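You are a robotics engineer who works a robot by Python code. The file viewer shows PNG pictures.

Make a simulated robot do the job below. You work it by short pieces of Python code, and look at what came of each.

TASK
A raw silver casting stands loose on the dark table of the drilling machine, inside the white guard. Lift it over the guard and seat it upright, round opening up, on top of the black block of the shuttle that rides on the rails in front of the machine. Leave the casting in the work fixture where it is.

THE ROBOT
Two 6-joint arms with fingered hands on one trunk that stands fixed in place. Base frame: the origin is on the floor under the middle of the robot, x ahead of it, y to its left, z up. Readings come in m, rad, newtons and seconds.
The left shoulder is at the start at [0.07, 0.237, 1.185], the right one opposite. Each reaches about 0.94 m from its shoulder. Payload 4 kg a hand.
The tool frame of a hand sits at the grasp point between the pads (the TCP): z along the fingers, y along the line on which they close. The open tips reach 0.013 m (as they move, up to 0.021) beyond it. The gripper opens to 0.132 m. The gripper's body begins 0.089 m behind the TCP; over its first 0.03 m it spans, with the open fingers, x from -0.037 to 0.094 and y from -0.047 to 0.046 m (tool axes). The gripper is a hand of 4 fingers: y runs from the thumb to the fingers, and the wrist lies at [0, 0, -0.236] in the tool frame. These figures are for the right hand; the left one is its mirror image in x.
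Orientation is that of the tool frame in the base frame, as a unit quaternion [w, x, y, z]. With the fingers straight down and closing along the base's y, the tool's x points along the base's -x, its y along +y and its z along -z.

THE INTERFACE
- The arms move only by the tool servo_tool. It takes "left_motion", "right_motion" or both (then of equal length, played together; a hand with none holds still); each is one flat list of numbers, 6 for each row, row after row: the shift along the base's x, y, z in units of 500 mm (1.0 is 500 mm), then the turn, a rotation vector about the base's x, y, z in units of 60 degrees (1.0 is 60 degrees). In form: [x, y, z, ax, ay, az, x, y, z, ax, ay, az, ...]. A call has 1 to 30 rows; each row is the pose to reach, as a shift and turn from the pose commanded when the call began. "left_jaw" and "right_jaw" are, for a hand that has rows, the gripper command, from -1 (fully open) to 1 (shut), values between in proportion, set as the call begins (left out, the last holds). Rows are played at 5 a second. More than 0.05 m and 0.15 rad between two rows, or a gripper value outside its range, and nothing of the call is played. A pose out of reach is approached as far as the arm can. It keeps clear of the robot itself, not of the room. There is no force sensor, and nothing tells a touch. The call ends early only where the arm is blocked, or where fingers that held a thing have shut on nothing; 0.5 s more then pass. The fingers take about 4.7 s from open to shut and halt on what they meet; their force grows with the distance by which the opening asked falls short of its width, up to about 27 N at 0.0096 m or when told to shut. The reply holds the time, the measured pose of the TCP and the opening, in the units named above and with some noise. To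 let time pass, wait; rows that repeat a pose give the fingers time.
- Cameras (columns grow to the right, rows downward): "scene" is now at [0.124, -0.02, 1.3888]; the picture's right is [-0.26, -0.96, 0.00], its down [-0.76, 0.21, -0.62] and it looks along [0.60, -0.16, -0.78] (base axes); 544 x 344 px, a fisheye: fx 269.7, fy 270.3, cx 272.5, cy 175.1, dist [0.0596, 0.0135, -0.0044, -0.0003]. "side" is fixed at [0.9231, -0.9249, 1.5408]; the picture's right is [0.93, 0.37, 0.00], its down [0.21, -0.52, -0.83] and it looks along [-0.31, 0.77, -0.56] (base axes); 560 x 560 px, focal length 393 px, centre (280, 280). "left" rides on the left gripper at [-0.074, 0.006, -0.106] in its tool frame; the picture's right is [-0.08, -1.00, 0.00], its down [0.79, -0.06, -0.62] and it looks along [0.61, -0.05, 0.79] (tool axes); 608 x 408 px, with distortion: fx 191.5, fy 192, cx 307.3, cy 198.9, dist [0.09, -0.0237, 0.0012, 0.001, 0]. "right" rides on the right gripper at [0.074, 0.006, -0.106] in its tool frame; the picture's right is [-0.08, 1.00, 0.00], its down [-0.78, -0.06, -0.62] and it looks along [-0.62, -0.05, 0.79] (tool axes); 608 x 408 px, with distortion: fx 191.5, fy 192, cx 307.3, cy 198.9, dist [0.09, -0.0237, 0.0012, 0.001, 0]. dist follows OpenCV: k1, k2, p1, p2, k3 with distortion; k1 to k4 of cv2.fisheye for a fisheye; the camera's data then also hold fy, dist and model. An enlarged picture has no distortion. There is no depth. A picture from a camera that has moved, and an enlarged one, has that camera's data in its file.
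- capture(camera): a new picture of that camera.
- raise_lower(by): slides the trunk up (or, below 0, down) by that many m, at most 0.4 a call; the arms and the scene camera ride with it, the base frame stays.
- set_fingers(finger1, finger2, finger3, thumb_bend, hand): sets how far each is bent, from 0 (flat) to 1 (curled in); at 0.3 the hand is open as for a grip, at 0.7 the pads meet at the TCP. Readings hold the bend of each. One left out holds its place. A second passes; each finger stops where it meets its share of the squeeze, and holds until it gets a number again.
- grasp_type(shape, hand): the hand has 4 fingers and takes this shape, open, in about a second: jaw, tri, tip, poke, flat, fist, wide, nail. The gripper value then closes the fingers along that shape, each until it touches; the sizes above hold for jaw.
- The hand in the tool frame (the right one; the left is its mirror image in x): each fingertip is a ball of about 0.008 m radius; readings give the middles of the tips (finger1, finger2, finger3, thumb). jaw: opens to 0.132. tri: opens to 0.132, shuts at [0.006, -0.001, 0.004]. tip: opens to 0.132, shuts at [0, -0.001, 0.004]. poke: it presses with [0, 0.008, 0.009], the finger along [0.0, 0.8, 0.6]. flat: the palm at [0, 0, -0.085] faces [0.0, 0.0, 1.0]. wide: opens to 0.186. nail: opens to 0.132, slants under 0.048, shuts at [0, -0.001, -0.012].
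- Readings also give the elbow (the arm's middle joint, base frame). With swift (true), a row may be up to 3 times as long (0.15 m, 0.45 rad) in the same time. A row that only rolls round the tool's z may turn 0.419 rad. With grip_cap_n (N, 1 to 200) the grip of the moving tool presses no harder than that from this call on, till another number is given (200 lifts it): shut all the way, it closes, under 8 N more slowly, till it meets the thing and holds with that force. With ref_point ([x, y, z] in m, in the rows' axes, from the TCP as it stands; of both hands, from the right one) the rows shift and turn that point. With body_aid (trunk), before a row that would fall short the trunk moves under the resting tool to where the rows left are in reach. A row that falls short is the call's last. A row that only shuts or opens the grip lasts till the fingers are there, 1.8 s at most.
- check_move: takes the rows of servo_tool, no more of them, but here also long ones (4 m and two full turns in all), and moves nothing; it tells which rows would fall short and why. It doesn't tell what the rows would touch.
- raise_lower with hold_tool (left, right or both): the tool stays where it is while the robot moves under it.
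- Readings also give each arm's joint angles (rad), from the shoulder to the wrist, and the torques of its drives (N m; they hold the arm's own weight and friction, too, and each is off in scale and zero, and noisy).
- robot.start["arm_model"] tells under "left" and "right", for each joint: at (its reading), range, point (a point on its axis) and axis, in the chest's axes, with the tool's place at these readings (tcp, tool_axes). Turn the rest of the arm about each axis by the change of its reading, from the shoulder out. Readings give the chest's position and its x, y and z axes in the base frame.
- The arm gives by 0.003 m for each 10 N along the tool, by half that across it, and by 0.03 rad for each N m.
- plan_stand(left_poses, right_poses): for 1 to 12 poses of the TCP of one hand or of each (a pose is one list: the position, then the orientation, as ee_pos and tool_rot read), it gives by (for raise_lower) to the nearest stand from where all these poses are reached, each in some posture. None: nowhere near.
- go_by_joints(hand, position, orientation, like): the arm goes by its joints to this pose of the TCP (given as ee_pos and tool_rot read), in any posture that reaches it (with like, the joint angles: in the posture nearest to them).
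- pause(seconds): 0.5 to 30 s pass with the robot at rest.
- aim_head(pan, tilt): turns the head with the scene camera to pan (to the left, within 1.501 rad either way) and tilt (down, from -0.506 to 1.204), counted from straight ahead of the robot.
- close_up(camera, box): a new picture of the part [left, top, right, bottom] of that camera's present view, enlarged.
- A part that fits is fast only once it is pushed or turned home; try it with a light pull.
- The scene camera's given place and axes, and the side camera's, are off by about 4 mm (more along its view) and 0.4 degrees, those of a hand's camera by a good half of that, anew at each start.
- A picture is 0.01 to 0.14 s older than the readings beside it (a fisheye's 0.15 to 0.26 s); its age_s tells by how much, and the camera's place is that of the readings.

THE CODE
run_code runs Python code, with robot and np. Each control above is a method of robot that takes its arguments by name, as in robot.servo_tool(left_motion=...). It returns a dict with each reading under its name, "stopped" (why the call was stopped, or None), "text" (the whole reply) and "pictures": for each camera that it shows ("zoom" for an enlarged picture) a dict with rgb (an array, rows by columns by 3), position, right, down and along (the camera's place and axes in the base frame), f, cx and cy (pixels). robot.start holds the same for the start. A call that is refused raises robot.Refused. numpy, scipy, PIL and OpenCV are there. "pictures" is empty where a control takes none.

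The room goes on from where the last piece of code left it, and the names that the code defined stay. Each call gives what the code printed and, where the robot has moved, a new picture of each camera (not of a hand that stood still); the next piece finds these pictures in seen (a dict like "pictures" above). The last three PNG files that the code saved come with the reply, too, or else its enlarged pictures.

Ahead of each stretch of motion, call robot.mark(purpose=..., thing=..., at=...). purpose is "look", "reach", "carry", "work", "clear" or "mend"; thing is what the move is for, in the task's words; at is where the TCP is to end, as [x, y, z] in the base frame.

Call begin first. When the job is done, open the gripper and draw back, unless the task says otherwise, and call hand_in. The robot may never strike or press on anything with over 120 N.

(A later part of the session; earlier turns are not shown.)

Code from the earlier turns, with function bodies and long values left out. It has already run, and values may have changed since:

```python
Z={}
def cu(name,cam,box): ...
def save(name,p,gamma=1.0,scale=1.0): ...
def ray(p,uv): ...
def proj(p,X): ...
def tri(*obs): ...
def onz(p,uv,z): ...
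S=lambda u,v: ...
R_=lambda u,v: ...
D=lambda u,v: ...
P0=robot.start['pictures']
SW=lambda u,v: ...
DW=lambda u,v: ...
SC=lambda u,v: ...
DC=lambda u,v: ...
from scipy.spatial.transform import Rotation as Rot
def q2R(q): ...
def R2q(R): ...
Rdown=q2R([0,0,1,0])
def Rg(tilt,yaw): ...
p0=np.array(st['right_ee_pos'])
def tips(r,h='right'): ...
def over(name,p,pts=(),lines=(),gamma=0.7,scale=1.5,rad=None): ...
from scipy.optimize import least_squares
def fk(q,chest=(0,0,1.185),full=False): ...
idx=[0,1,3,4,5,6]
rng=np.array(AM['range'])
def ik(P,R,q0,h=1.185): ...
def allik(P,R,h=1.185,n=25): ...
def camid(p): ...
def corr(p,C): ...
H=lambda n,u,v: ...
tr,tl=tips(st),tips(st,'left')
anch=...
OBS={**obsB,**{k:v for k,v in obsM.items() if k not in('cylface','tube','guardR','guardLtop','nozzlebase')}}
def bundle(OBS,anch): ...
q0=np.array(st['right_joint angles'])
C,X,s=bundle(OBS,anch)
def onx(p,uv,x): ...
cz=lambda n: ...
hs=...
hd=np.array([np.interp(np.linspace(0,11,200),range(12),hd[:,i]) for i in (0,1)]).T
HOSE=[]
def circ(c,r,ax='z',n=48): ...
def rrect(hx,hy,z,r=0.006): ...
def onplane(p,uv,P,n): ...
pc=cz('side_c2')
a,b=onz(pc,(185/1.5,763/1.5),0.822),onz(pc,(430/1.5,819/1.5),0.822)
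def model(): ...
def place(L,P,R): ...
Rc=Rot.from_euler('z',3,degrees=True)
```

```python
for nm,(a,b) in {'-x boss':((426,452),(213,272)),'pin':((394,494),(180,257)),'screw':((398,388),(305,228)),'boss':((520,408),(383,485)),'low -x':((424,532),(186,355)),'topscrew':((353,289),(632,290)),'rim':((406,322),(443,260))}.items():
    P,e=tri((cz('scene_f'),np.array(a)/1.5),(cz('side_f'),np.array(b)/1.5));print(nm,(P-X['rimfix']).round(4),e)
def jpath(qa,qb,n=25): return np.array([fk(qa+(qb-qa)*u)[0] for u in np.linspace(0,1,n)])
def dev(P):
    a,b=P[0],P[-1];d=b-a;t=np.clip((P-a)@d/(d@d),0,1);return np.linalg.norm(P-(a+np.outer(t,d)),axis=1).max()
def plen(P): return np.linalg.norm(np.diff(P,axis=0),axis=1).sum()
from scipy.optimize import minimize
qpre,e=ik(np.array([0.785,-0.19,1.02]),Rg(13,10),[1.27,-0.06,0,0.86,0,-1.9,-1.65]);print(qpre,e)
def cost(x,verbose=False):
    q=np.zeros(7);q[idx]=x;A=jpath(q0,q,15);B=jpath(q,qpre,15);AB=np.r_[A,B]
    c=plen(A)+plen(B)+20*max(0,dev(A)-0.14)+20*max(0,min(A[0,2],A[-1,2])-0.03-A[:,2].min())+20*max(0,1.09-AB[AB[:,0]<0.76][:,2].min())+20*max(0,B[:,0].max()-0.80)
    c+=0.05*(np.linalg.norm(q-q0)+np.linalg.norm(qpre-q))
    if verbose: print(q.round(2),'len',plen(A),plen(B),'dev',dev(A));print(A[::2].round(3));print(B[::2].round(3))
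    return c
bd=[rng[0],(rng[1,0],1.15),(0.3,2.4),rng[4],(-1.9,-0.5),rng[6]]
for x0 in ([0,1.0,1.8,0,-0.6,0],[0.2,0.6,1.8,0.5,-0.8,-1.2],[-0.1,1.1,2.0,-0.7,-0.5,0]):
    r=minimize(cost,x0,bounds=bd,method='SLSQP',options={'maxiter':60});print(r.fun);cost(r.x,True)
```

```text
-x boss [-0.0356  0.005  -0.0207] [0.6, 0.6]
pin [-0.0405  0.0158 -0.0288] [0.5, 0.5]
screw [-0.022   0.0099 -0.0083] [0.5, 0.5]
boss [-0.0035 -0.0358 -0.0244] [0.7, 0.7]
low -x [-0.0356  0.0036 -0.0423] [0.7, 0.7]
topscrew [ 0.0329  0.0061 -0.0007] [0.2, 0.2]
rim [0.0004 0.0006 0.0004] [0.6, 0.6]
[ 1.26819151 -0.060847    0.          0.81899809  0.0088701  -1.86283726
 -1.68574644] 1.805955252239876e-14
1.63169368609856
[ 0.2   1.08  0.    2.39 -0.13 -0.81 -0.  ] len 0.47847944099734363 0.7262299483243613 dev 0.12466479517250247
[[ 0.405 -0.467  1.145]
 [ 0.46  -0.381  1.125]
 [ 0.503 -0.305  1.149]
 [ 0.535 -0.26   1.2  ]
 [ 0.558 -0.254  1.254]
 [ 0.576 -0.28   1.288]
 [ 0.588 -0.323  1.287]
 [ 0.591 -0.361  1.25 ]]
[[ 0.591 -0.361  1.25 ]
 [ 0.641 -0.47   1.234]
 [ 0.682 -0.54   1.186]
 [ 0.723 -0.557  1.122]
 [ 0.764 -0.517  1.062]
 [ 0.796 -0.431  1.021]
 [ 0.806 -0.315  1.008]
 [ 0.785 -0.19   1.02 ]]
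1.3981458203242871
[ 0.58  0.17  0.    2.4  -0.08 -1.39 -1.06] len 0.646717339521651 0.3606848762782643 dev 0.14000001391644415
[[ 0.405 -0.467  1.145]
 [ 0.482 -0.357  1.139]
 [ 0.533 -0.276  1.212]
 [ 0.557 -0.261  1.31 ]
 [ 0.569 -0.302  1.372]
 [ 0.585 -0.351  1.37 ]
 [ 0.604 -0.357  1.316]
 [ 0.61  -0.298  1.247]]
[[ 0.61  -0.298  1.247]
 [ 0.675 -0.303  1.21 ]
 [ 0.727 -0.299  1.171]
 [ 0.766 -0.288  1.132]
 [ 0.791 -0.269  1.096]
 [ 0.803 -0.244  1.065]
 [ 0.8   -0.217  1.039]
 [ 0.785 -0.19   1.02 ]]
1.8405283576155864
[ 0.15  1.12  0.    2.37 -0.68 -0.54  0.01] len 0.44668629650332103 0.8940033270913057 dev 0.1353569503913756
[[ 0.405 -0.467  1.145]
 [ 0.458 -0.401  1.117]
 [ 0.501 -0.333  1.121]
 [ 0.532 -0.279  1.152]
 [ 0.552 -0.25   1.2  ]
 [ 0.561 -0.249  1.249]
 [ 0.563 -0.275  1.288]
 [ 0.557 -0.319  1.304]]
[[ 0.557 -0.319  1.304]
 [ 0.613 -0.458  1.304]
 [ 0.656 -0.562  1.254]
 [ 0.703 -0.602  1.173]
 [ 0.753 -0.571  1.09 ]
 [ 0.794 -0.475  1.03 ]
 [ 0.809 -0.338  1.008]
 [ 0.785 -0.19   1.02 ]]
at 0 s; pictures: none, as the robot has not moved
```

```python
TILT,YAW=15,28
RG=Rg(TILT,YAW);zt=RG.apply([0,0,1])
Pg=X['rim']+np.array([0,0,-0.013])-0.012*zt
Ppre=Pg+np.array([-0.008,-0.004,0.065])
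qpre,e=ik(Ppre,RG,[1.27,-0.06,0,0.86,0,-1.9,-1.9]);qg,e2=ik(Pg,RG,qpre);print(Pg,qpre.round(2),qg.round(2),e,e2)
qab,e=ik(Pg+np.array([-0.02,-0.012,0.14]),Rg(22,YAW),qpre);print(qab.round(2),e)
def jfull(qa,qb,n=13):
    o=[fk(qa+(qb-qa)*u,full=True) for u in np.linspace(0,1,n)];return np.array([a[0] for a in o]),np.array([a[2][3] for a in o])
def cost(x,verbose=False):
    q=np.zeros(7);q[idx]=x;A,EA=jfull(q0,q);B,EB=jfull(q,qab);AB=np.r_[A,B];E=np.r_[EA,EB]
    c=plen(A)+plen(B)+20*max(0,dev(A)-0.17)+20*max(0,min(A[0,2],A[-1,2])-0.03-A[:,2].min())+20*max(0,1.09-AB[AB[:,0]<0.76][:,2].min())+20*max(0,B[:,0].max()-0.80)+20*max(0,0.93-E[:,2].min())
    c+=0.05*(np.linalg.norm(q-q0)+np.linalg.norm(qab-q))
    if verbose: print(q.round(3),'len',plen(A),plen(B),'dev',dev(A));print(np.c_[A,EA][::2].round(3));print(np.c_[B,EB][::2].round(3))
    return c
bd=[rng[0],(0.0,1.15),(0.3,2.35),rng[4],(-1.85,-0.5),rng[6]]
sol=[]
for x0 in ([0.58,0.17,2.3,-0.08,-1.39,-1.06],[0.8,0.1,2.1,-0.1,-1.6,-1.6]):
    r=minimize(cost,x0,bounds=bd,method='Nelder-Mead',options={'maxfev':700});print(r.fun);cost(r.x,True);sol.append(r)
print('rail/shuttle near corner',tri((corr(P0['scene'],C),(840/2.5,510/2.5)),(corr(P0['right'],C),(762/2,227/2))),tri((corr(P0['scene'],C),(896/2.5,629/2.5)),(corr(P0['right'],C),(787/2,44/2))))
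```

```text
[ 0.80319233 -0.18903338  0.90667365] [ 1.21 -0.02  0.    0.78  0.11 -1.75 -2.01] [ 1.17 -0.03  0.    0.67  0.1  -1.61 -2.02] 2.7391148575997078e-09 4.183477164245368e-09
[ 1.2   0.01  0.    1.03  0.19 -1.88 -1.98] 8.68395799503804e-09
1.2949254382933364
[ 0.683  0.142  0.     2.276 -0.072 -1.25  -1.357] len 0.6343357779486086 0.33669839743599805 dev 0.12703519621229228
[[ 0.405 -0.467  1.145  0.07  -0.544  1.372]
 [ 0.494 -0.347  1.153  0.081 -0.587  1.266]
 [ 0.548 -0.276  1.255  0.113 -0.593  1.156]
 [ 0.57  -0.29   1.361  0.162 -0.56   1.058]
 [ 0.589 -0.347  1.398  0.219 -0.493  0.982]
 [ 0.622 -0.364  1.359  0.275 -0.399  0.939]
 [ 0.643 -0.293  1.295  0.318 -0.287  0.93 ]]
[[ 0.643 -0.293  1.295  0.318 -0.287  0.93 ]
 [ 0.706 -0.291  1.248  0.34  -0.28   0.951]
 [ 0.754 -0.283  1.2    0.359 -0.272  0.975]
 [ 0.784 -0.268  1.153  0.377 -0.264  1.   ]
 [ 0.799 -0.248  1.11   0.392 -0.256  1.026]
 [ 0.798 -0.225  1.074  0.404 -0.248  1.054]
 [ 0.783 -0.201  1.047  0.415 -0.241  1.083]]
1.2569004692296533
[ 0.683  0.142  0.     2.108 -0.136 -1.298 -1.117] len 0.6772792883033621 0.26408896948807187 dev 0.16980580464582978
[[ 0.405 -0.467  1.145  0.07  -0.544  1.372]
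 [ 0.504 -0.359  1.157  0.081 -0.587  1.266]
 [ 0.568 -0.304  1.259  0.113 -0.593  1.156]
 [ 0.601 -0.334  1.355  0.162 -0.56   1.058]
 [ 0.63  -0.398  1.373  0.219 -0.493  0.982]
 [ 0.67  -0.41   1.31   0.275 -0.399  0.939]
 [ 0.696 -0.32   1.226  0.318 -0.287  0.93 ]]
[[ 0.696 -0.32   1.226  0.318 -0.287  0.93 ]
 [ 0.74  -0.312  1.186  0.34  -0.28   0.951]
 [ 0.772 -0.298  1.148  0.359 -0.272  0.975]
 [ 0.792 -0.278  1.113  0.377 -0.264  1.   ]
 [ 0.8   -0.254  1.084  0.392 -0.256  1.026]
 [ 0.797 -0.228  1.062  0.404 -0.248  1.054]
 [ 0.783 -0.201  1.047  0.415 -0.241  1.083]]
rail/shuttle near corner (array([ 0.4677, -0.2983,  0.754 ]), [0.4, 0.4]) (array([ 0.315 , -0.3016,  0.7502]), [1.4, 1.4])
at 0 s; pictures: none, as the robot has not moved
```

```python
qm=np.array([0.70,0.14,0,2.15,-0.1,-1.3,-1.2]);Pm,Rm=fk(qm);print(Pm,dev(jpath(q0,qm)))
def show(r):
    print('stopped',r['stopped'],'t',r['t'])
    for k in ('right_ee_pos','right_tool_rot','right_width','right_bend','right_fingertips','right_joint angles','right_joint torques','right_elbow','chest position','left_ee_pos'): print(k,r.get(k))
robot.mark(purpose='reach',thing='raw silver casting',at=Pg.round(4).tolist())
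try:
    r=robot.go_by_joints(hand='right',position=Pm.tolist(),orientation=R2q(Rm),like=qm.tolist());show(r);print(r['text'][:300])
except robot.Refused as e: print('refused',e)
```

```text
[ 0.68370746 -0.30833296  1.25033913] 0.16095563971792964
refused it found no way there; nothing moved
at 0 s; pictures: scene, side
```

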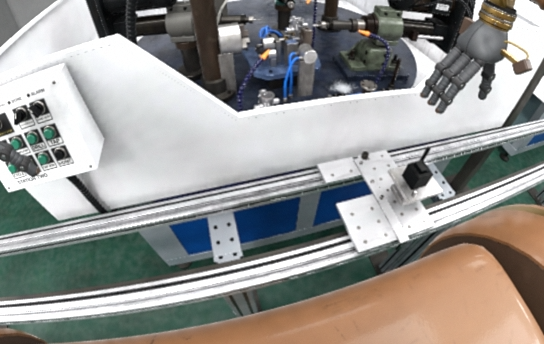

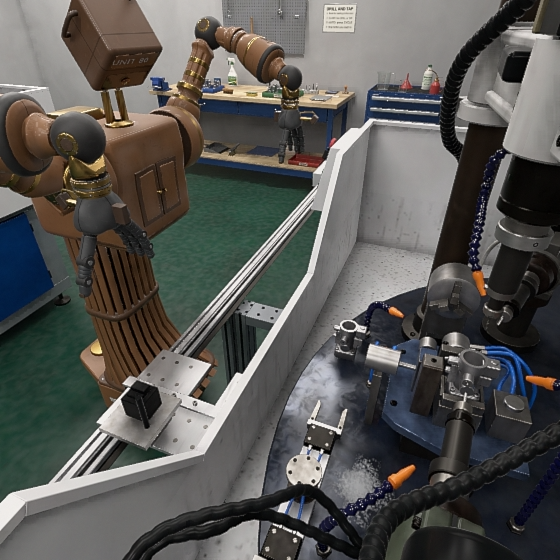

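```python
def rowof(P,R,P_,R_0): return list((np.array(P)-P_)/0.5)+list((R*R_0.inv()).as_rotvec()/np.radians(60))
def devs(qa,qb):
    P=jpath(qa,qb,21);L=P[0]+np.outer(np.linspace(0,1,21),P[-1]-P[0])
    return round(dev(P),3),round(np.linalg.norm(P-L,axis=1).max(),3),round(min(P[0,2],P[-1,2])-P[:,2].min(),3)
for q in (qm,[0.683,0.142,0,2.276,-0.072,-1.25,-1.357],[0.2,1.08,0,2.3,-0.13,-0.81,0],qab,qpre,qg):
    q=np.array(q);P,R=fk(q);print(q.round(2),P.round(3),devs(q0,q));print('   ',robot.check_move(right_motion=rowof(P,R,p0,Rdown))['text'].split('\n')[0])
    print('   ',robot.plan_stand(right_poses=[P.tolist()+R2q(R)])['text'])
rows=[]
for u in np.linspace(0,1,31)[1:]:
    rows+=rowof(*fk(q0+(qm-q0)*u),p0,Rdown)
print(robot.check_move(right_motion=rows)['text'])
```

```text
[ 0.7   0.14  0.    2.15 -0.1  -1.3  -1.2 ] [ 0.684 -0.308  1.25 ] (np.float64(0.161), np.float64(0.184), np.float64(0.009))
    right hand would fall short: row 1 (row 1: joint 6 at its end (1 is at the shoulder); short by 0.13 m and 0.628 rad; another posture of the arm reaches the last pose; with body_aid the robot looks for a place from which the rows are in reach)
    by: 0.0
[ 0.68  0.14  0.    2.28 -0.07 -1.25 -1.36] [ 0.643 -0.293  1.294] (np.float64(0.127), np.float64(0.174), np.float64(0.011))
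    right hand would fall short: row 1 (row 1: joint 6 at its end (1 is at the shoulder); short by 0.126 m and 0.663 rad; another posture of the arm reaches the last pose; with body_aid the robot looks for a place from which the rows are in reach)
    by: 0.0
[ 0.2   1.08  0.    2.3  -0.13 -0.81  0.  ] [ 0.613 -0.399  1.233] (np.float64(0.139), np.float64(0.175), np.float64(0.017))
    right hand would fall short: row 1 (row 1: the arm can't take that pose from this posture; short by 0.181 m and 1.431 rad; another posture of the arm reaches the last pose; with body_aid the robot looks for a place from which the rows are in reach)
    by: 0.0
[ 1.2   0.01  0.    1.03  0.19 -1.88 -1.98] [ 0.783 -0.201  1.047] (np.float64(0.418), np.float64(0.465), np.float64(0.004))
    right hand would fall short: row 1 (row 1: joint 2 at its end (1 is at the shoulder); short by 0.341 m and 0.454 rad; another posture of the arm reaches the last pose; with body_aid the robot looks for a place from which the rows are in reach)
    by: 0.0
[ 1.21 -0.02  0.    0.78  0.11 -1.75 -2.01] [ 0.795 -0.193  0.972] (np.float64(0.439), np.float64(0.502), np.float64(0.004))
    right hand would fall short: row 1 (row 1: joint 2 at its end (1 is at the shoulder); short by 0.374 m and 0.401 rad; another posture of the arm reaches the last pose; with body_aid the robot looks for a place from which the rows are in reach)
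    by: None
[ 1.17 -0.03  0.    0.67  0.1  -1.61 -2.02] [ 0.803 -0.189  0.907] (np.float64(0.442), np.float64(0.512), np.float64(0.001))
    right hand would fall short: row 1 (row 1: joint 2 at its end (1 is at the shoulder); short by 0.395 m and 0.401 rad; another posture of the arm reaches the last pose; with body_aid the robot looks for a place from which the rows are in reach)
    by: None
right hand would fall short: row 24, 25, 26, 27, 28, 29, 30 (row 24: joint 2, 4 at its end (1 is at the shoulder); short by 0.006 m and 0.07 rad; another posture of the arm reaches the last pose; with body_aid the robot looks for a place from which the rows are in reach)
right fingertips at the last pose, as now bent (base frame): [[0.703, -0.233, 1.246], [0.703, -0.239, 1.268], [0.702, -0.244, 1.291], [0.674, -0.381, 1.234]]
at 0 s; pictures: scene, side
```

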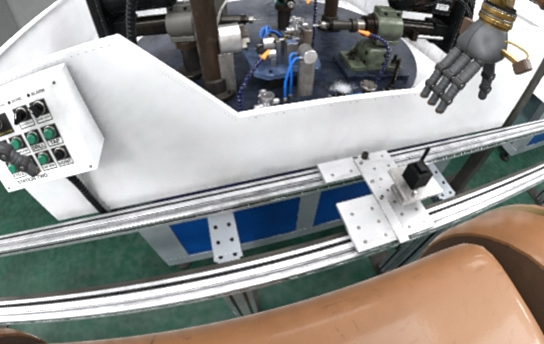

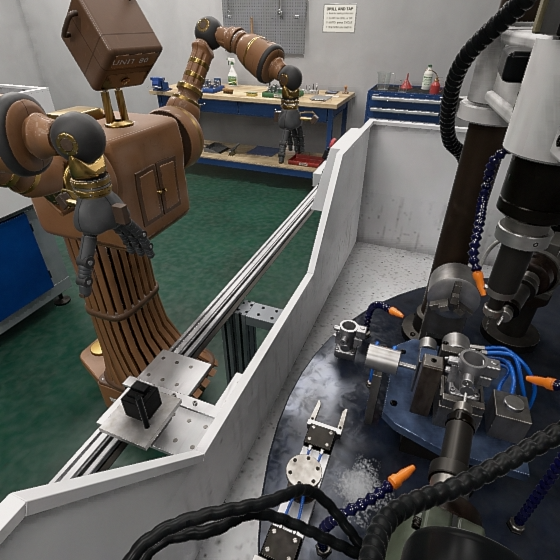

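```python
def ps(P,R): return robot.plan_stand(right_poses=[list(map(float,P))+R2q(R)])['text']
for dz in (0,0.04,0.065,0.1,0.15,0.25): print('dz',dz,ps(Pg+[0,0,dz],RG))
for t in (18,20,22,25,30,40): print('tilt',t,ps(Pg,Rg(t,28)),ps(Pg,Rg(t,3)),ps(Ppre,Rg(t,28)))
print('in the block',ps([0.438,-0.525,0.83],Rg(15,25)),'place',ps([0.435,-0.526,0.958],Rg(15,25)),'in guard',ps([0.667,-0.3,0.9],Rg(15,25)))
```

```text
dz 0 by: None
dz 0.04 by: None
dz 0.065 by: None
dz 0.1 by: None
dz 0.15 by: None
dz 0.25 by: None
tilt 18 by: None by: 0.0 by: 0.0
tilt 20 by: 0.0 by: 0.0 by: 0.0
tilt 22 by: 0.0 by: 0.0 by: 0.0
tilt 25 by: 0.0 by: 0.0 by: 0.0
tilt 30 by: 0.0 by: 0.0 by: 0.0
tilt 40 by: -0.1 by: -0.1 by: 0.0
in the block by: 0.1 place by: -0.3 in guard by: 0.0
at 0 s; pictures: scene, side
```

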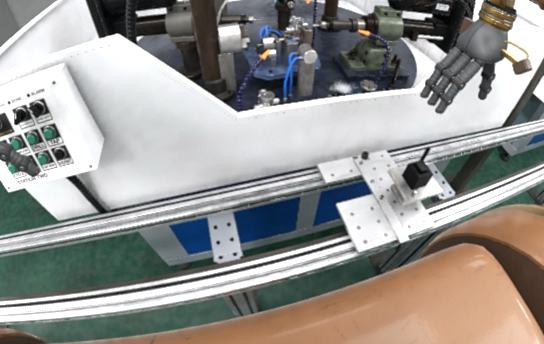

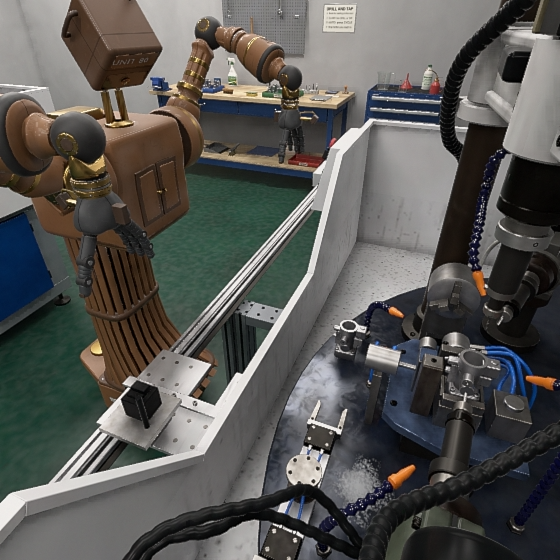

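```python
from scipy.spatial.transform import Slerp
TILT,YAW=16,28
RG=Rg(TILT,YAW);zt=RG.apply([0,0,1])
Pg=X['rim']+np.array([0,0,-0.013])-0.012*zt
Ppre=Pg+np.array([-0.008,-0.004,0.065]);Pab,Rab=fk(qab)
def odev(qa,qb):
    Rs=[fk(qa+(qb-qa)*u)[1] for u in np.linspace(0,1,9)];sl=Slerp([0,1],Rot.concatenate([Rs[0],Rs[-1]]))
    return max((r*sl(u).inv()).magnitude() for r,u in zip(Rs,np.linspace(0,1,9))),sum((a*b.inv()).magnitude() for a,b in zip(Rs,Rs[1:]))+(Rs[-1]*Rab.inv()).magnitude()
def cost(x,verbose=False):
    q=np.zeros(7);q[idx]=x;A,E=jfull(q0,q);od,ol=odev(q0,q)
    c=plen(A)+np.linalg.norm(A[-1]-Pab)+0.08*ol+20*max(0,min(A[0,2],A[-1,2])-0.01-A[:,2].min())+20*max(0,1.11-A[:,2].min())+20*max(0,0.95-E[:,2].min())
    c+=0.03*(np.linalg.norm(q-q0)+np.linalg.norm(qab-q))
    if verbose: print(q.round(3),'len',plen(A),'dev',devs(q0,q),od,ol,'z',fk(q)[1].apply([0,0,1]).round(2));print(np.c_[A,E][::2].round(3))
    return c
bd=[(-1.0,2),(0.0,1.2),(0.3,2.3),rng[4],(-1.85,-0.4),rng[6]]
sol=[]
for x0 in ([-0.1,1.15,2.0,-0.9,-0.45,0.5],[0.0,1.0,2.1,0.3,-0.5,-0.5]):
    r=minimize(cost,x0,bounds=bd,method='Nelder-Mead',options={'maxfev':600});print(r.fun);cost(r.x,True);sol.append(r)
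    q=np.zeros(7);q[idx]=r.x;P,R=fk(q);sl=Slerp([0,1],Rot.concatenate([R,Rab]))
    for u in np.linspace(0,1,21)[1:]:
        q,e=ik(P+(Pab-P)*u,sl(u),q)
        if round(u*20)%4==0: print('   ',u,q.round(2),round(e,3),fk(q,full=True)[2][3].round(2))
```

```text
1.1162219181125599
[-0.069  1.196  0.     2.3    0.036 -0.4   -0.078] len 0.40394435431545594 dev (np.float64(0.096), np.float64(0.14), np.float64(0.008)) 0.8213483924110722 3.69663350679609 z [0.95 0.31 0.04]
[[ 0.405 -0.467  1.145  0.07  -0.544  1.372]
 [ 0.451 -0.372  1.11   0.084 -0.569  1.323]
 [ 0.489 -0.293  1.118  0.094 -0.585  1.271]
 [ 0.523 -0.251  1.148  0.099 -0.594  1.216]
 [ 0.557 -0.249  1.171  0.101 -0.594  1.16 ]
 [ 0.584 -0.276  1.164  0.099 -0.586  1.105]
 [ 0.597 -0.308  1.117  0.092 -0.57   1.052]]
    0.2 [ 0.27  0.82  0.    2.19  0.83 -0.86 -1.12] 0.0 [ 0.16 -0.5   0.96]
    0.4 [ 0.54  0.52  0.    2.03  0.82 -1.36 -1.41] 0.0 [ 0.26 -0.41  0.93]
    0.6000000000000001 [ 0.76  0.29  0.    1.8   0.64 -1.69 -1.63] 0.0 [ 0.33 -0.34  0.96]
    0.8 [ 0.97  0.12  0.    1.48  0.41 -1.86 -1.82] 0.0 [ 0.38 -0.28  1.01]
    1.0 [ 1.2   0.01  0.    1.03  0.19 -1.88 -1.98] 0.0 [ 0.41 -0.24  1.08]
1.1161536556712937
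[-0.077  1.2    0.     2.3    0.076 -0.4   -0.132] len 0.40708474893217556 dev (np.float64(0.098), np.float64(0.141), np.float64(0.001)) 0.8340045317481196 3.675079215745825 z [0.95 0.31 0.02]
[[ 0.405 -0.467  1.145  0.07  -0.544  1.372]
 [ 0.451 -0.371  1.11   0.084 -0.568  1.324]
 [ 0.488 -0.291  1.119  0.094 -0.585  1.271]
 [ 0.523 -0.25   1.149  0.1   -0.594  1.217]
 [ 0.556 -0.249  1.17   0.101 -0.594  1.161]
 [ 0.584 -0.276  1.16   0.098 -0.586  1.106]
 [ 0.596 -0.306  1.11   0.091 -0.571  1.053]]
    0.2 [ 0.27  0.81  0.    2.19  0.84 -0.88 -1.14] 0.0 [ 0.17 -0.5   0.96]
    0.4 [ 0.54  0.51  0.    2.03  0.81 -1.37 -1.43] 0.0 [ 0.26 -0.41  0.93]
    0.6000000000000001 [ 0.76  0.28  0.    1.79  0.63 -1.7  -1.64] 0.0 [ 0.33 -0.34  0.96]
    0.8 [ 0.97  0.12  0.    1.48  0.41 -1.87 -1.83] 0.0 [ 0.38 -0.28  1.01]
    1.0 [ 1.2   0.01  0.    1.03  0.19 -1.88 -1.98] 0.0 [ 0.41 -0.24  1.08]
at 0 s; pictures: none, as the robot has not moved
```

```python
qm=np.array([-0.04,1.19,0,2.26,0.0,-0.42,-0.05]);Pm,Rm=fk(qm);print(Pm,devs(q0,qm))
robot.mark(purpose='reach',thing='raw silver casting',at=Pg.round(4).tolist())
try:
    r=robot.go_by_joints(hand='right',position=Pm.tolist(),orientation=R2q(Rm),like=qm.tolist());show(r);print(r['text'][:200])
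except robot.Refused as e: print('refused',e)
```

```text
[ 0.61049067 -0.33169843  1.12572989] (np.float64(0.105), np.float64(0.142), np.float64(0.014))
stopped None t 4.6
right_ee_pos [0.6113, -0.3307, 1.1259]
right_tool_rot [0.697, 0.026, 0.685, 0.211]
right_width 0.132
right_bend [0.3, 0.3, 0.3, 0.3]
right_fingertips [[0.023, 0.0737, 0.0054], [-0.0001, 0.0742, 0.0049], [-0.0221, 0.0737, 0.005], [0.0003, -0.075, 0.0038]]
right_joint angles [-0.419, 1.943, 0.0, 2.26, -0.803, -0.785, 1.267]
right_joint torques [11.53, 13.25, 0.3, -1.33, -0.53, -0.89, -0.03]
right_elbow [0.1534, -0.5716, 1.2917]
chest position [0.0003, 0.0003, 1.1852]
left_ee_pos [0.4359, 0.3688, 1.131]
t: 4.6
left_ee_pos: [0.4359, 0.3688, 1.131]
left_tool_rot: [0.0, 0.0, 1.0, 0.0]
left_width: 0.132
left_shape: jaw
left_bend: [0.3, 0.3, 0.3, 0.3]
left_fingertips: [[-0.0223, 0.0735, 0.005], [0.0005, 0
at 5 s; pictures: scene, right, side
```

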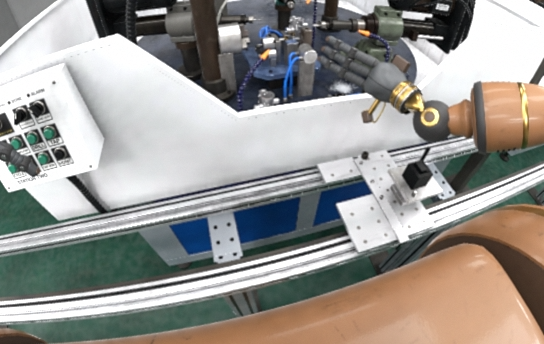

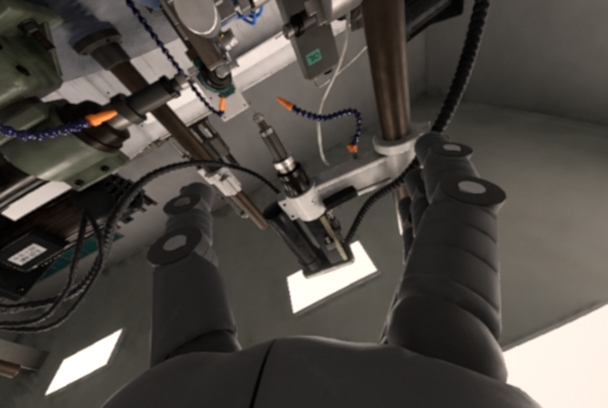

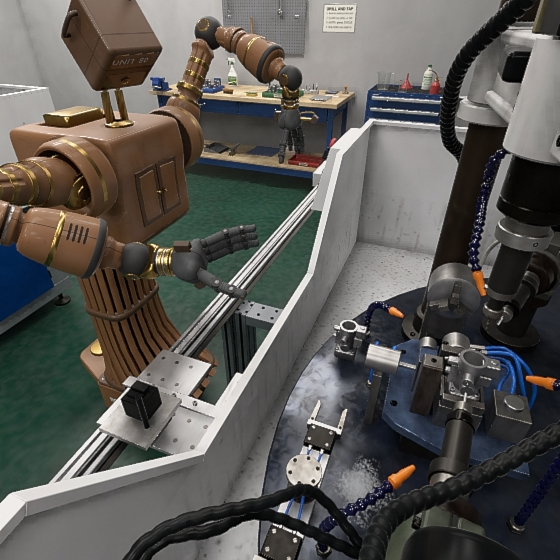

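```python
q1=np.array(r['right_joint angles']);print(fk(q1)[0])
cands=[qab,[0.97,0.12,0,1.48,0.41,-1.86,-1.82],[0.76,0.29,0,1.8,0.64,-1.69,-1.63],[0.54,0.52,0,2.03,0.82,-1.36,-1.41],[0.9,0.1,0,1.8,0.1,-1.75,-1.5],[0.7,0.14,0,2.0,0,-1.4,-1.3]]
for q in cands:
    q=np.array(q);A,E=jfull(q1,q);print(q.round(2),devs(q1,q),round(plen(A),3));print(np.c_[A,E][::2].round(3))
```

```text
[ 0.6101587  -0.33128023  1.12646108]
[ 1.2   0.01  0.    1.03  0.19 -1.88 -1.98] (np.float64(0.425), np.float64(0.502), np.float64(0.081)) 1.209
[[ 0.61  -0.331  1.126  0.151 -0.571  1.292]
 [ 0.623 -0.534  1.234  0.103 -0.595  1.198]
 [ 0.584 -0.699  1.219  0.112 -0.582  1.093]
 [ 0.584 -0.755  1.107  0.175 -0.534  1.012]
 [ 0.657 -0.669  0.995  0.268 -0.455  0.979]
 [ 0.753 -0.463  0.97   0.359 -0.354  1.007]
 [ 0.783 -0.201  1.047  0.415 -0.241  1.083]]
[ 0.97  0.12  0.    1.48  0.41 -1.86 -1.82] (np.float64(0.345), np.float64(0.408), np.float64(0.064)) 0.971
[[ 0.61  -0.331  1.126  0.151 -0.571  1.292]
 [ 0.621 -0.497  1.211  0.105 -0.594  1.204]
 [ 0.596 -0.63   1.2    0.105 -0.585  1.103]
 [ 0.597 -0.676  1.116  0.15  -0.544  1.017]
 [ 0.649 -0.609  1.027  0.227 -0.475  0.967]
 [ 0.72  -0.442  1.002  0.313 -0.384  0.965]
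 [ 0.747 -0.221  1.064  0.381 -0.28   1.01 ]]
[ 0.76  0.29  0.    1.8   0.64 -1.69 -1.63] (np.float64(0.273), np.float64(0.32), np.float64(0.048)) 0.75
[[ 0.61  -0.331  1.126  0.151 -0.571  1.292]
 [ 0.62  -0.464  1.188  0.108 -0.593  1.212]
 [ 0.607 -0.569  1.179  0.099 -0.589  1.121]
 [ 0.609 -0.604  1.117  0.127 -0.559  1.036]
 [ 0.642 -0.553  1.05   0.185 -0.504  0.974]
 [ 0.689 -0.422  1.028  0.258 -0.429  0.946]
 [ 0.708 -0.245  1.075  0.329 -0.339  0.958]]
[ 0.54  0.52  0.    2.03  0.82 -1.36 -1.41] (np.float64(0.2), np.float64(0.233), np.float64(0.035)) 0.534
[[ 0.61  -0.331  1.126  0.151 -0.571  1.292]
 [ 0.619 -0.432  1.164  0.112 -0.592  1.224]
 [ 0.615 -0.507  1.155  0.097 -0.593  1.146]
 [ 0.618 -0.53   1.113  0.108 -0.575  1.068]
 [ 0.636 -0.492  1.069  0.143 -0.537  1.002]
 [ 0.661 -0.397  1.055  0.195 -0.483  0.955]
 [ 0.671 -0.266  1.089  0.256 -0.415  0.935]]
[ 0.9   0.1   0.    1.8   0.1  -1.75 -1.5 ] (np.float64(0.285), np.float64(0.324), np.float64(0.032)) 0.752
[[ 0.61  -0.331  1.126  0.151 -0.571  1.292]
 [ 0.615 -0.461  1.209  0.105 -0.594  1.202]
 [ 0.596 -0.568  1.219  0.103 -0.585  1.1  ]
 [ 0.597 -0.613  1.171  0.145 -0.542  1.011]
 [ 0.638 -0.573  1.113  0.218 -0.471  0.957]
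 [ 0.699 -0.45   1.096  0.301 -0.379  0.949]
 [ 0.735 -0.268  1.146  0.369 -0.272  0.988]]
[ 0.7   0.14  0.    2.    0.   -1.4  -1.3 ] (np.float64(0.22), np.float64(0.24), np.float64(0.0)) 0.547
[[ 0.61  -0.331  1.126  0.151 -0.571  1.292]
 [ 0.614 -0.431  1.188  0.106 -0.594  1.203]
 [ 0.605 -0.51   1.201  0.097 -0.586  1.103]
 [ 0.609 -0.545  1.175  0.126 -0.546  1.011]
 [ 0.638 -0.522  1.14   0.184 -0.479  0.945]
 [ 0.686 -0.436  1.13   0.256 -0.389  0.918]
 [ 0.724 -0.298  1.167  0.322 -0.287  0.934]]
at 5 s; pictures: none, as the robot has not moved
```

```python
Pc,Rc_=Pm.copy(),Rm
def ik_q2(P,R,q2,qs,wr=0.1):
    ii=[0,3,4,5,6]
    def f(x):
        q=np.zeros(7);q[ii]=x;q[1]=q2;p,r_=fk(q);return np.r_[p-P,wr*(r_*R.inv()).as_rotvec()]
    s=least_squares(f,np.array(qs)[ii]);q=np.zeros(7);q[ii]=s.x;q[1]=q2;return q
q=q1.copy()
for q2 in np.linspace(1.94,1.19,7):
    q=ik_q2(Pm,Rm,q2,q);P,R=fk(q);print(q.round(2),(P-Pm).round(4),(R*Rm.inv()).as_rotvec().round(3))
sl=Slerp([0,1],Rot.concatenate([Rm,Rab]))
tail=[(Pm+(Pab-Pm)*u,sl(u)) for u in np.linspace(0,1,15)[1:]]
for yaw in (0.10,0.12,0.14,0.16):
  for dz in (0,-0.02,0.02):
    W=[(Pm+[0,0,dz*k/6],Rot.from_rotvec([0,0,yaw*w])*Rm) for k,w in zip(range(1,7),(0.5,0.85,1,1,0.85,0.5))]+tail
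    rows=sum([rowof(P,R,Pc,Rc_) for P,R in W],[])
    print(yaw,dz,robot.check_move(right_motion=rows)['text'].split('\n')[0][:190])
```

```text
[-0.42  1.94  0.    2.26 -0.8  -0.78  1.26] [-0.0002 -0.0002  0.0001] [-0.001  0.002  0.003]
[-0.35  1.82  0.    2.25 -0.78 -0.64  1.16] [-0.0028 -0.002   0.0006] [-0.006  0.017  0.028]
[-0.27  1.69  0.    2.25 -0.7  -0.52  1.  ] [-0.0046 -0.0032  0.001 ] [-0.009  0.026  0.042]
[-0.21  1.56  0.    2.25 -0.56 -0.44  0.77] [-0.0053 -0.0036  0.0011] [-0.01   0.029  0.045]
[-0.14  1.44  0.    2.25 -0.35 -0.39  0.49] [-0.0045 -0.0031  0.001 ] [-0.009  0.026  0.041]
[-0.09  1.32  0.    2.25 -0.14 -0.39  0.19] [-0.0025 -0.0019  0.0006] [-0.006  0.016  0.026]
[-0.04  1.19  0.    2.26 -0.   -0.42 -0.05] [-0.  0.  0.] [ 0. -0.  0.]
0.1 0 right hand would fall short: row 12, 13, 14, 15, 16, 17, 18, 19, 20 (row 12: joint 2 at its end (1 is at the shoulder); short by 0.014 m and 0.07 rad; another posture of the arm reaches the 
0.1 -0.02 right hand would fall short: row 12, 13, 14, 15, 16, 17, 18, 19, 20 (row 12: joint 2 at its end (1 is at the shoulder); short by 0.014 m and 0.07 rad; another posture of the arm reaches the 
0.1 0.02 right hand would fall short: row 12, 13, 14, 15, 16, 17, 18, 19, 20 (row 12: joint 2 at its end (1 is at the shoulder); short by 0.014 m and 0.07 rad; another posture of the arm reaches the 
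0.12 0 right hand would fall short: row 12, 13, 14, 15, 16, 17, 18, 19, 20 (row 12: joint 2 at its end (1 is at the shoulder); short by 0.014 m and 0.07 rad; another posture of the arm reaches the 
0.12 -0.02 right hand would fall short: row 12, 13, 14, 15, 16, 17, 18, 19, 20 (row 12: joint 2 at its end (1 is at the shoulder); short by 0.014 m and 0.07 rad; another posture of the arm reaches the 
0.12 0.02 right hand would fall short: row 12, 13, 14, 15, 16, 17, 18, 19, 20 (row 12: joint 2 at its end (1 is at the shoulder); short by 0.014 m and 0.07 rad; another posture of the arm reaches the 
0.14 0 right hand would fall short: row 12, 13, 14, 15, 16, 17, 18, 19, 20 (row 12: joint 2 at its end (1 is at the shoulder); short by 0.014 m and 0.07 rad; another posture of the arm reaches the 
0.14 -0.02 right hand would fall short: row 12, 13, 14, 15, 16, 17, 18, 19, 20 (row 12: joint 2 at its end (1 is at the shoulder); short by 0.014 m and 0.07 rad; another posture of the arm reaches the 
0.14 0.02 right hand would fall short: row 12, 13, 14, 15, 16, 17, 18, 19, 20 (row 12: joint 2 at its end (1 is at the shoulder); short by 0.014 m and 0.07 rad; another posture of the arm reaches the 
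0.16 0 right hand would fall short: row 12, 13, 14, 15, 16, 17, 18, 19, 20 (row 12: joint 2 at its end (1 is at the shoulder); short by 0.014 m and 0.07 rad; another posture of the arm reaches the 
0.16 -0.02 right hand would fall short: row 12, 13, 14, 15, 16, 17, 18, 19, 20 (row 12: joint 2 at its end (1 is at the shoulder); short by 0.014 m and 0.07 rad; another posture of the arm reaches the 
0.16 0.02 right hand would fall short: row 12, 13, 14, 15, 16, 17, 18, 19, 20 (row 12: joint 2 at its end (1 is at the shoulder); short by 0.014 m and 0.07 rad; another posture of the arm reaches the
at 5 s; pictures: scene, side
```

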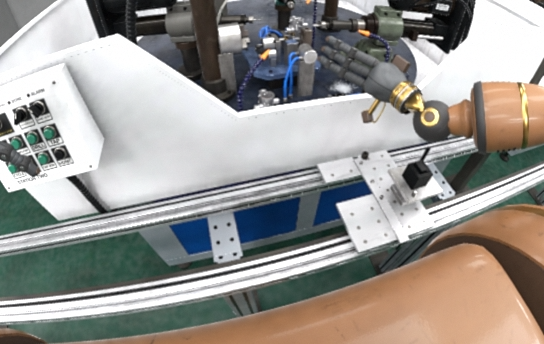

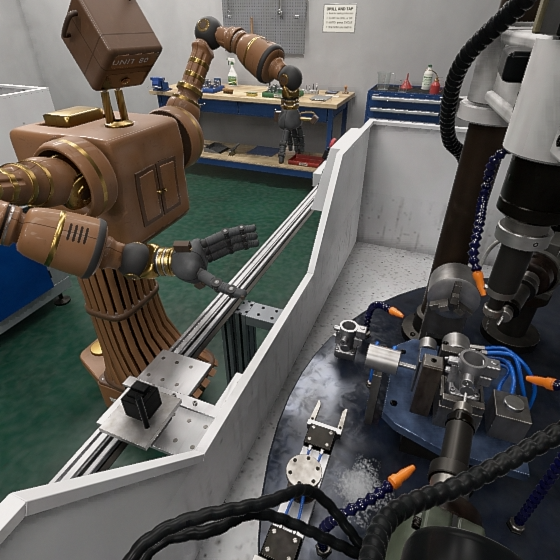

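```python
print('taken swing',devs(q0,q1))
def cost(x,verbose=False):
    q=np.zeros(7);q[idx]=x;A,E=jfull(q1,q);R=fk(q)[1]
    ol=(R*Rm.inv()).magnitude()+(R*Rab.inv()).magnitude()
    c=plen(A)+np.linalg.norm(A[-1]-Pab)+0.12*ol+20*max(0,min(A[0,2],A[-1,2])-0.015-A[:,2].min())+20*max(0,1.09-A[:,2].min())+20*max(0,0.93-E[:,2].min())
    if verbose: print(q.round(3).tolist(),'len',plen(A),'dev',devs(q1,q),ol,'z',R.apply([0,0,1]).round(2));print(np.c_[A,E][::2].round(3))
    return c
print((Rm*Rab.inv()).magnitude())
QC=[]
for top in (0.5,0.7,0.9):
    bd=[(-1.0,2),(0.0,top),(0.3,2.38),rng[4],(-1.85,-0.4),rng[6]]
    s=minimize(cost,[0.45,top-0.01,2.2,0.5,-0.9,-1.0],bounds=bd,method='Nelder-Mead',options={'maxfev':600});print(top,s.fun);cost(s.x,True);q=np.zeros(7);q[idx]=s.x;QC.append(q)
```

```text
taken swing (np.float64(0.055), np.float64(0.112), np.float64(0.042))
1.3370548245984368
0.5 0.7463546577485742
[0.533, 0.498, 0.0, 2.168, 0.503, -1.025, -1.069] len 0.3681255896226686 dev (np.float64(0.144), np.float64(0.166), np.float64(0.0)) 1.3693754769864175 z [0.98 0.21 0.01]
[[ 0.61  -0.331  1.126  0.151 -0.571  1.292]
 [ 0.616 -0.405  1.163  0.112 -0.592  1.223]
 [ 0.616 -0.455  1.171  0.097 -0.593  1.143]
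 [ 0.623 -0.47   1.161  0.108 -0.573  1.064]
 [ 0.64  -0.442  1.153  0.143 -0.534  0.997]
 [ 0.662 -0.375  1.166  0.196 -0.478  0.95 ]
 [ 0.672 -0.28   1.212  0.257 -0.408  0.93 ]]
0.7 0.6284076021545364
[0.302, 0.687, 0.0, 2.205, 0.564, -0.78, -1.007] len 0.27621801792251227 dev (np.float64(0.106), np.float64(0.126), np.float64(0.015)) 1.3466158699264277 z [0.97 0.25 0.  ]
[[ 0.61  -0.331  1.126  0.151 -0.571  1.292]
 [ 0.615 -0.391  1.14   0.117 -0.59   1.232]
 [ 0.617 -0.428  1.135  0.097 -0.595  1.163]
 [ 0.621 -0.436  1.121  0.096 -0.583  1.093]
 [ 0.631 -0.412  1.111  0.111 -0.557  1.027]
 [ 0.643 -0.361  1.118  0.141 -0.517  0.971]
 [ 0.65  -0.291  1.149  0.182 -0.464  0.93 ]]
0.9 0.6046448689259458
[0.256, 0.833, 0.0, 2.226, 0.629, -0.708, -0.92] len 0.2396370407887547 dev (np.float64(0.094), np.float64(0.111), np.float64(0.013)) 1.3428434487962202 z [ 0.96  0.29 -0.01]
[[ 0.61  -0.331  1.126  0.151 -0.571  1.292]
 [ 0.616 -0.385  1.136  0.12  -0.589  1.239]
 [ 0.617 -0.418  1.131  0.101 -0.595  1.18 ]
 [ 0.62  -0.423  1.12   0.096 -0.589  1.118]
 [ 0.626 -0.402  1.113  0.105 -0.571  1.057]
 [ 0.634 -0.357  1.121  0.128 -0.542  1.004]
 [ 0.636 -0.297  1.151  0.161 -0.502  0.96 ]]
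at 5 s; pictures: none, as the robot has not moved
```

```python
qm2=np.array([0.52,0.48,0,2.17,0.55,-1.08,-1.12]);Pm2,Rm2=fk(qm2);print(Pm2,devs(q1,qm2),fk(qm2,full=True)[2][3])
robot.mark(purpose='reach',thing='raw silver casting',at=Pg.round(4).tolist())
try:
    r=robot.go_by_joints(hand='right',position=Pm2.tolist(),orientation=R2q(Rm2),like=qm2.tolist());show(r);Pc,Rc_=Pm2.copy(),Rm2
except robot.Refused as e: print('refused',e)
```

```text
[ 0.67030588 -0.26712259  1.18983573] (np.float64(0.146), np.float64(0.176), np.float64(0.0)) [ 0.25485913 -0.40217534  0.92504192]
refused it found no way there; nothing moved
at 5 s; pictures: scene, side
```

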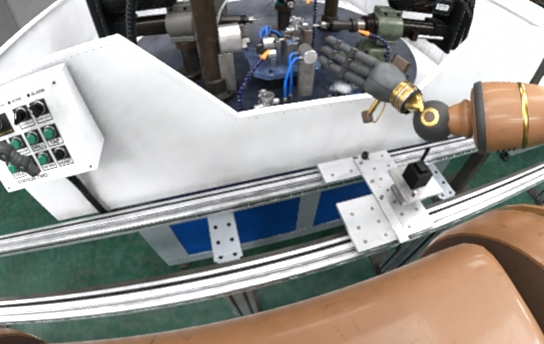

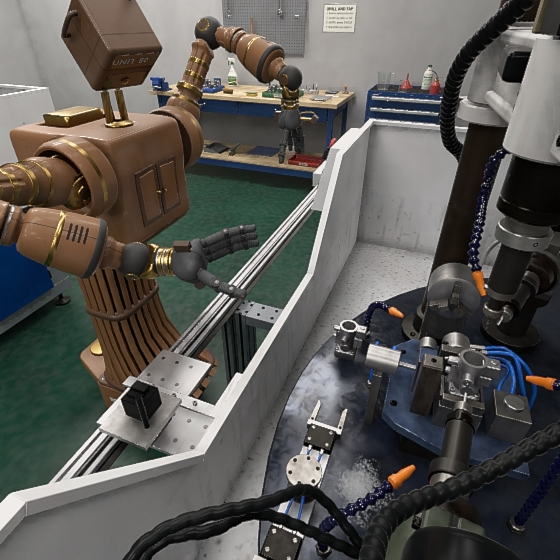

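```python
print(np.linalg.norm(jpath(q1,qm)-Pm,axis=1).max())
robot.mark(purpose='reach',thing='raw silver casting',at=Pg.round(4).tolist())
try:
    r=robot.go_by_joints(hand='right',position=Pm.tolist(),orientation=R2q(Rm),like=qm.tolist());show(r)
except robot.Refused as e: print('refused',e)
```

```text
0.04389587447003277
stopped None t 5.0
right_ee_pos [0.6116, -0.3308, 1.1257]
right_tool_rot [0.697, 0.026, 0.685, 0.211]
right_width 0.132
right_bend [0.3, 0.3, 0.3, 0.3]
right_fingertips [[0.023, 0.0737, 0.0054], [-0.0001, 0.0742, 0.0049], [-0.0221, 0.0737, 0.005], [0.0003, -0.075, 0.0038]]
right_joint angles [-0.421, 1.943, 0.0, 2.258, -0.805, -0.785, 1.267]
right_joint torques [11.89, 13.03, 0.27, -1.19, -0.44, -0.76, -0.01]
right_elbow [0.1534, -0.5716, 1.2917]
chest position [0.0004, 0.0003, 1.1852]
left_ee_pos [0.436, 0.3688, 1.1309]
at 5 s; pictures: scene, side
```

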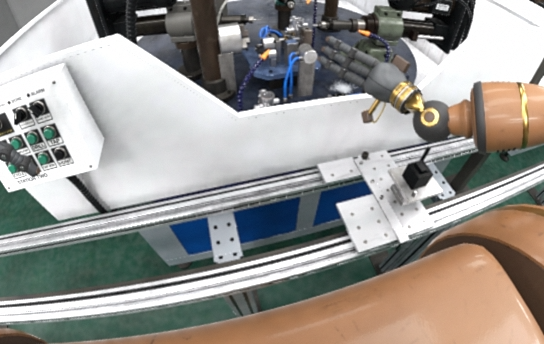

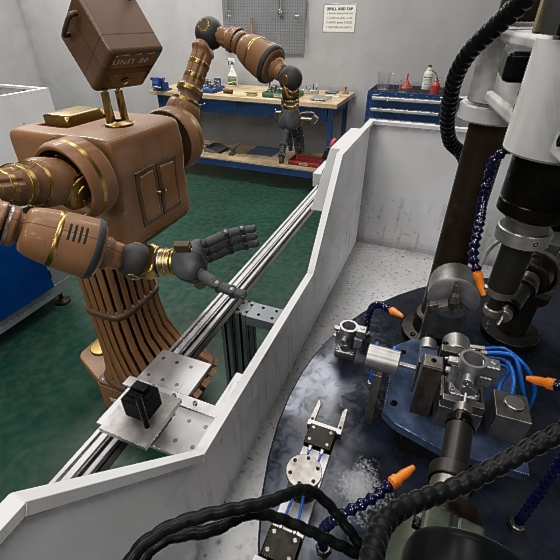

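```python
import time
qf=ik_q2(Pm,Rm,np.pi/2,q1);Pf,Rf=fk(qf)
def jac(q):
    P,R=fk(q);J=[]
    for i in idx:
        d=q.copy();d[i]+=1e-5;p,r_=fk(d);J.append(np.r_[p-P,(r_*R.inv()).as_rotvec()]/1e-5)
    return np.array(J).T
J=jac(qf);print(np.linalg.svd(J)[1].round(3),np.linalg.pinv(J,0.01)[1].round(2))
def chk(W):
    rows=sum([rowof(P,R,Pc,Rc_) for P,R in W],[]);return robot.check_move(right_motion=rows)['text'].split('\n')[0]
def tail_from(P,R,n=12):
    sl=Slerp([0,1],Rot.concatenate([R,Rab]));return [(P+(Pab-P)*u,sl(u)) for u in np.linspace(0,1,n+1)[1:]]
t0=time.time()
for d1,d2 in ((0.14,0.28),(0.07,0.2),(0.2,0.4),(0.35,0.6)):
    for pre in (1,2):
        W=[fk(qf)]*pre
        for d in (d1,d2):
            q=qf.copy();q[1]-=d;W.append(fk(q))
        print(d1,d2,pre,chk(W+tail_from(*W[-1]))[:170],round(time.time()-t0,1))
```

```text
[1.725 1.514 1.153 0.252 0.171 0.   ] [-0.16  1.17  2.83 -0.69  1.44 -0.65]
0.14 0.28 1 every row is in reach 0.1
0.14 0.28 2 every row is in reach 0.3
0.07 0.2 1 every row is in reach 0.5
0.07 0.2 2 every row is in reach 0.6
0.2 0.4 1 every row is in reach 0.8
0.2 0.4 2 every row is in reach 0.9
0.35 0.6 1 every row is in reach 1.1
0.35 0.6 2 every row is in reach 1.2
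at 5 s; pictures: scene, side
```

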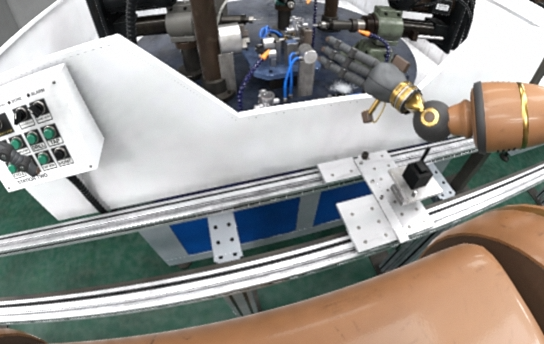

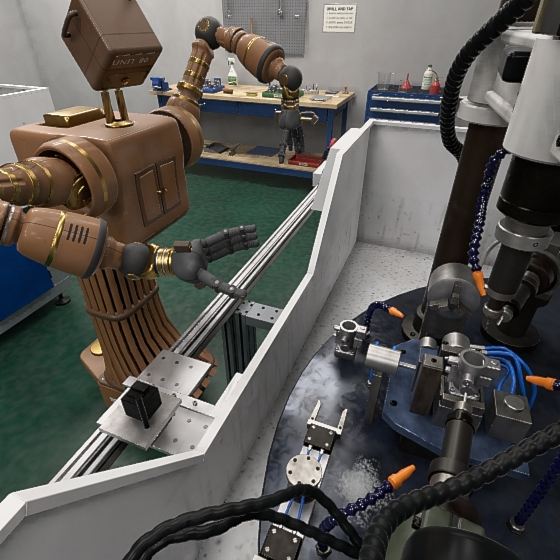

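```python
from scipy.interpolate import PchipInterpolator as PC
from scipy.spatial.transform import RotationSpline
# hand hull points in the tool frame
HP=np.array([[x,y,z] for x in(-0.033,0.033) for y in(0.085,0.06) for z in(0.015,-0.04)]+[[0,-0.087,0.015],[0.012,-0.08,-0.04],[-0.012,-0.08,-0.04]]+[[x,y,z] for x,z in((0.094,-0.125),(0.075,-0.098),(0.085,-0.14)) for y in(-0.02,0.03)]+[[x,y,z] for x in(-0.042,0.042) for y in(-0.047,0.047) for z in(-0.085,-0.14)])
def guard_clear(P,R):
    Q=P+R.apply(HP);top=0.961+1.22*np.maximum(0,np.maximum(Q[:,1]+0.077,-0.634-Q[:,1]))
    dx=np.maximum(0,np.maximum(0.658-Q[:,0],Q[:,0]-0.677));dz=np.maximum(0,Q[:,2]-top);return np.hypot(dx,dz).min()
def build(over=0.0,sub=1):
    W=[];q=q1.copy()
    for q2,dx,dz,rx in ((1.84,0.002,-0.003,0.0),(1.72,0.006,-0.011,0.015),(1.60,0.010,-0.024,0.04),(1.47,0.014,-0.041,0.08),(1.33,0.018,-0.056,0.11),(1.19,0.025,-0.064,0.11)):
        q=ik_q2(Pm+[dx,0,dz],Rot.from_rotvec([rx,0,0])*Rm,q2,q);P,R=fk(q);W.append((P+over*np.array([-0.8,-0.55,0.2]),R))
    Pa,Ra=W[-1];sl=Slerp([0,1],Rot.concatenate([Ra,RG]))
    ts=[0,4,8,12,15,18]
    pp=PC(ts,[Pa,[0.675,-0.285,1.058],[0.735,-0.232,1.052],[0.779,-0.203,1.033],[0.791,-0.195,0.998],Ppre]);uu=PC(ts,[0,0.27,0.62,0.90,0.985,1])
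    for t in range(1,19): W.append((pp(t),sl(min(1,float(uu(t))))))
    return W
for ov in (-0.002,-0.001,0,0.001,0.002,0.003): print(ov,chk(build(ov))[:120])
W=build(0.001);q=qm.copy();Pp,Rp=Pc,Rc_
for i,(P,R) in enumerate(W):
    if i>=5: q,e=ik(P,R,q)
    print(i,P.round(3),round(np.linalg.norm(P-Pp),3),round((R*Rp.inv()).magnitude(),3),'clear',round(guard_clear(P,R),3),q.round(2) if i>=5 else '',fk(q,full=True)[2][3].round(2));Pp,Rp=P,R
def subdiv(W,n,k):
    out=[];Pp,Rp=Pc,Rc_
    for P,R in W[:k]:
        sl=Slerp([0,1],Rot.concatenate([Rp,R]));out+=[(Pp+(P-Pp)*u,sl(u)) for u in np.linspace(0,1,n+1)[1:]];Pp,Rp=P,R
    return out
for ov in (0,0.001,0.002): print('fine',ov,chk(subdiv(build(ov),3,7)+build(ov)[7::2])[:100])
```

```text
-0.002 right hand would fall short: row 11, 12, 13, 14, 15, 16, 17, 18, 19, 20, 21, 22, 23, 24 (row 11: joint 2 at its end (1 i
-0.001 right hand would fall short: row 11, 12, 13, 14, 15, 16, 17, 18, 19, 20, 21, 22, 23, 24 (row 11: joint 2 at its end (1 i
0 every row is in reach
0.001 right hand would fall short: row 11, 12, 13, 14, 15, 16, 17, 18, 19, 20, 21, 22, 23, 24 (row 11: joint 2 at its end (1 i
0.002 right hand would fall short: row 3, 11, 12, 13, 14, 15, 16, 17, 18, 19, 20, 21, 22, 23, 24 (row 3: the arm can't take th
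0.003 right hand would fall short: row 3, 4, 11, 12, 13, 14, 15, 16, 17, 18, 19, 20, 21, 22, 23, 24 (row 3: the arm can't take
0 [ 0.608 -0.335  1.124] 0.004 0.039 clear 0.136  [ 0.1  -0.57  1.05]
1 [ 0.608 -0.338  1.117] 0.008 0.04 clear 0.127  [ 0.1  -0.57  1.05]
2 [ 0.607 -0.34   1.105] 0.012 0.037 clear 0.114  [ 0.1  -0.57  1.05]
3 [ 0.607 -0.343  1.09 ] 0.016 0.044 clear 0.095  [ 0.1  -0.57  1.05]
4 [ 0.61  -0.344  1.076] 0.014 0.031 clear 0.078  [ 0.1  -0.57  1.05]
5 [ 0.618 -0.343  1.068] 0.011 0.004 clear 0.07 [-0.11  1.2   0.    2.14  0.26 -0.22 -0.21] [ 0.09 -0.57  1.05]
6 [ 0.632 -0.328  1.065] 0.021 0.082 clear 0.068 [ 0.04  1.03  0.    2.12  0.84 -0.43 -0.91] [ 0.11 -0.54  1.  ]
7 [ 0.646 -0.314  1.062] 0.021 0.089 clear 0.067 [ 0.17  0.88  0.    2.09  0.95 -0.66 -1.13] [ 0.14 -0.51  0.96]
8 [ 0.66  -0.299  1.06 ] 0.021 0.095 clear 0.07 [ 0.29  0.74  0.    2.05  0.95 -0.89 -1.25] [ 0.18 -0.48  0.94]
9 [ 0.675 -0.285  1.058] 0.02 0.101 clear 0.075 [ 0.41  0.62  0.    2.    0.92 -1.11 -1.34] [ 0.21 -0.44  0.93]
10 [ 0.69  -0.271  1.056] 0.021 0.113 clear 0.076 [ 0.53  0.5   0.    1.93  0.85 -1.31 -1.42] [ 0.26 -0.41  0.93]
11 [ 0.706 -0.256  1.055] 0.021 0.124 clear 0.072 [ 0.64  0.38  0.    1.84  0.76 -1.5  -1.51] [ 0.29 -0.37  0.94]
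12 [ 0.721 -0.243  1.054] 0.02 0.124 clear 0.07 [ 0.75  0.28  0.    1.73  0.66 -1.65 -1.6 ] [ 0.33 -0.34  0.96]
13 [ 0.735 -0.232  1.052] 0.018 0.114 clear 0.07 [ 0.85  0.2   0.    1.61  0.56 -1.75 -1.68] [ 0.35 -0.31  0.98]
14 [ 0.748 -0.223  1.049] 0.016 0.109 clear 0.069 [ 0.93  0.14  0.    1.49  0.46 -1.82 -1.76] [ 0.37 -0.29  1.  ]
15 [ 0.76  -0.215  1.045] 0.016 0.107 clear 0.067 [ 1.02  0.09  0.    1.35  0.36 -1.86 -1.83] [ 0.39 -0.27  1.02]
16 [ 0.771 -0.208  1.039] 0.014 0.094 clear 0.066 [ 1.09  0.05  0.    1.2   0.28 -1.87 -1.89] [ 0.4  -0.25  1.05]
17 [ 0.779 -0.203  1.033] 0.011 0.07 clear 0.064 [ 1.14  0.02  0.    1.09  0.22 -1.87 -1.93] [ 0.41 -0.25  1.07]
18 [ 0.784 -0.199  1.023] 0.012 0.051 clear 0.06 [ 1.18  0.01  0.    1.    0.18 -1.85 -1.96] [ 0.41 -0.24  1.08]
19 [ 0.788 -0.197  1.01 ] 0.014 0.041 clear 0.055 [ 1.2  -0.01  0.    0.92  0.15 -1.83 -1.98] [ 0.41 -0.23  1.08]
20 [ 0.791 -0.195  0.998] 0.012 0.023 clear 0.052 [ 1.21 -0.01  0.    0.87  0.14 -1.81 -1.99] [ 0.42 -0.23  1.09]
21 [ 0.793 -0.194  0.988] 0.01 0.01 clear 0.052 [ 1.21 -0.02  0.    0.84  0.13 -1.79 -2.  ] [ 0.42 -0.23  1.09]
22 [ 0.794 -0.193  0.979] 0.009 0.007 clear 0.053 [ 1.2  -0.02  0.    0.82  0.12 -1.77 -2.  ] [ 0.42 -0.23  1.09]
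23 [ 0.795 -0.193  0.972] 0.008 0.003 clear 0.054 [ 1.2  -0.02  0.    0.81  0.12 -1.76 -2.  ] [ 0.41 -0.23  1.08]
fine 0 every row is in reach
fine 0.001 every row is in reach
fine 0.002 right hand would fall short: row 9, 10, 11 (row 9: the arm can't take that pose from this posture; s
at 5 s; pictures: scene, side
```

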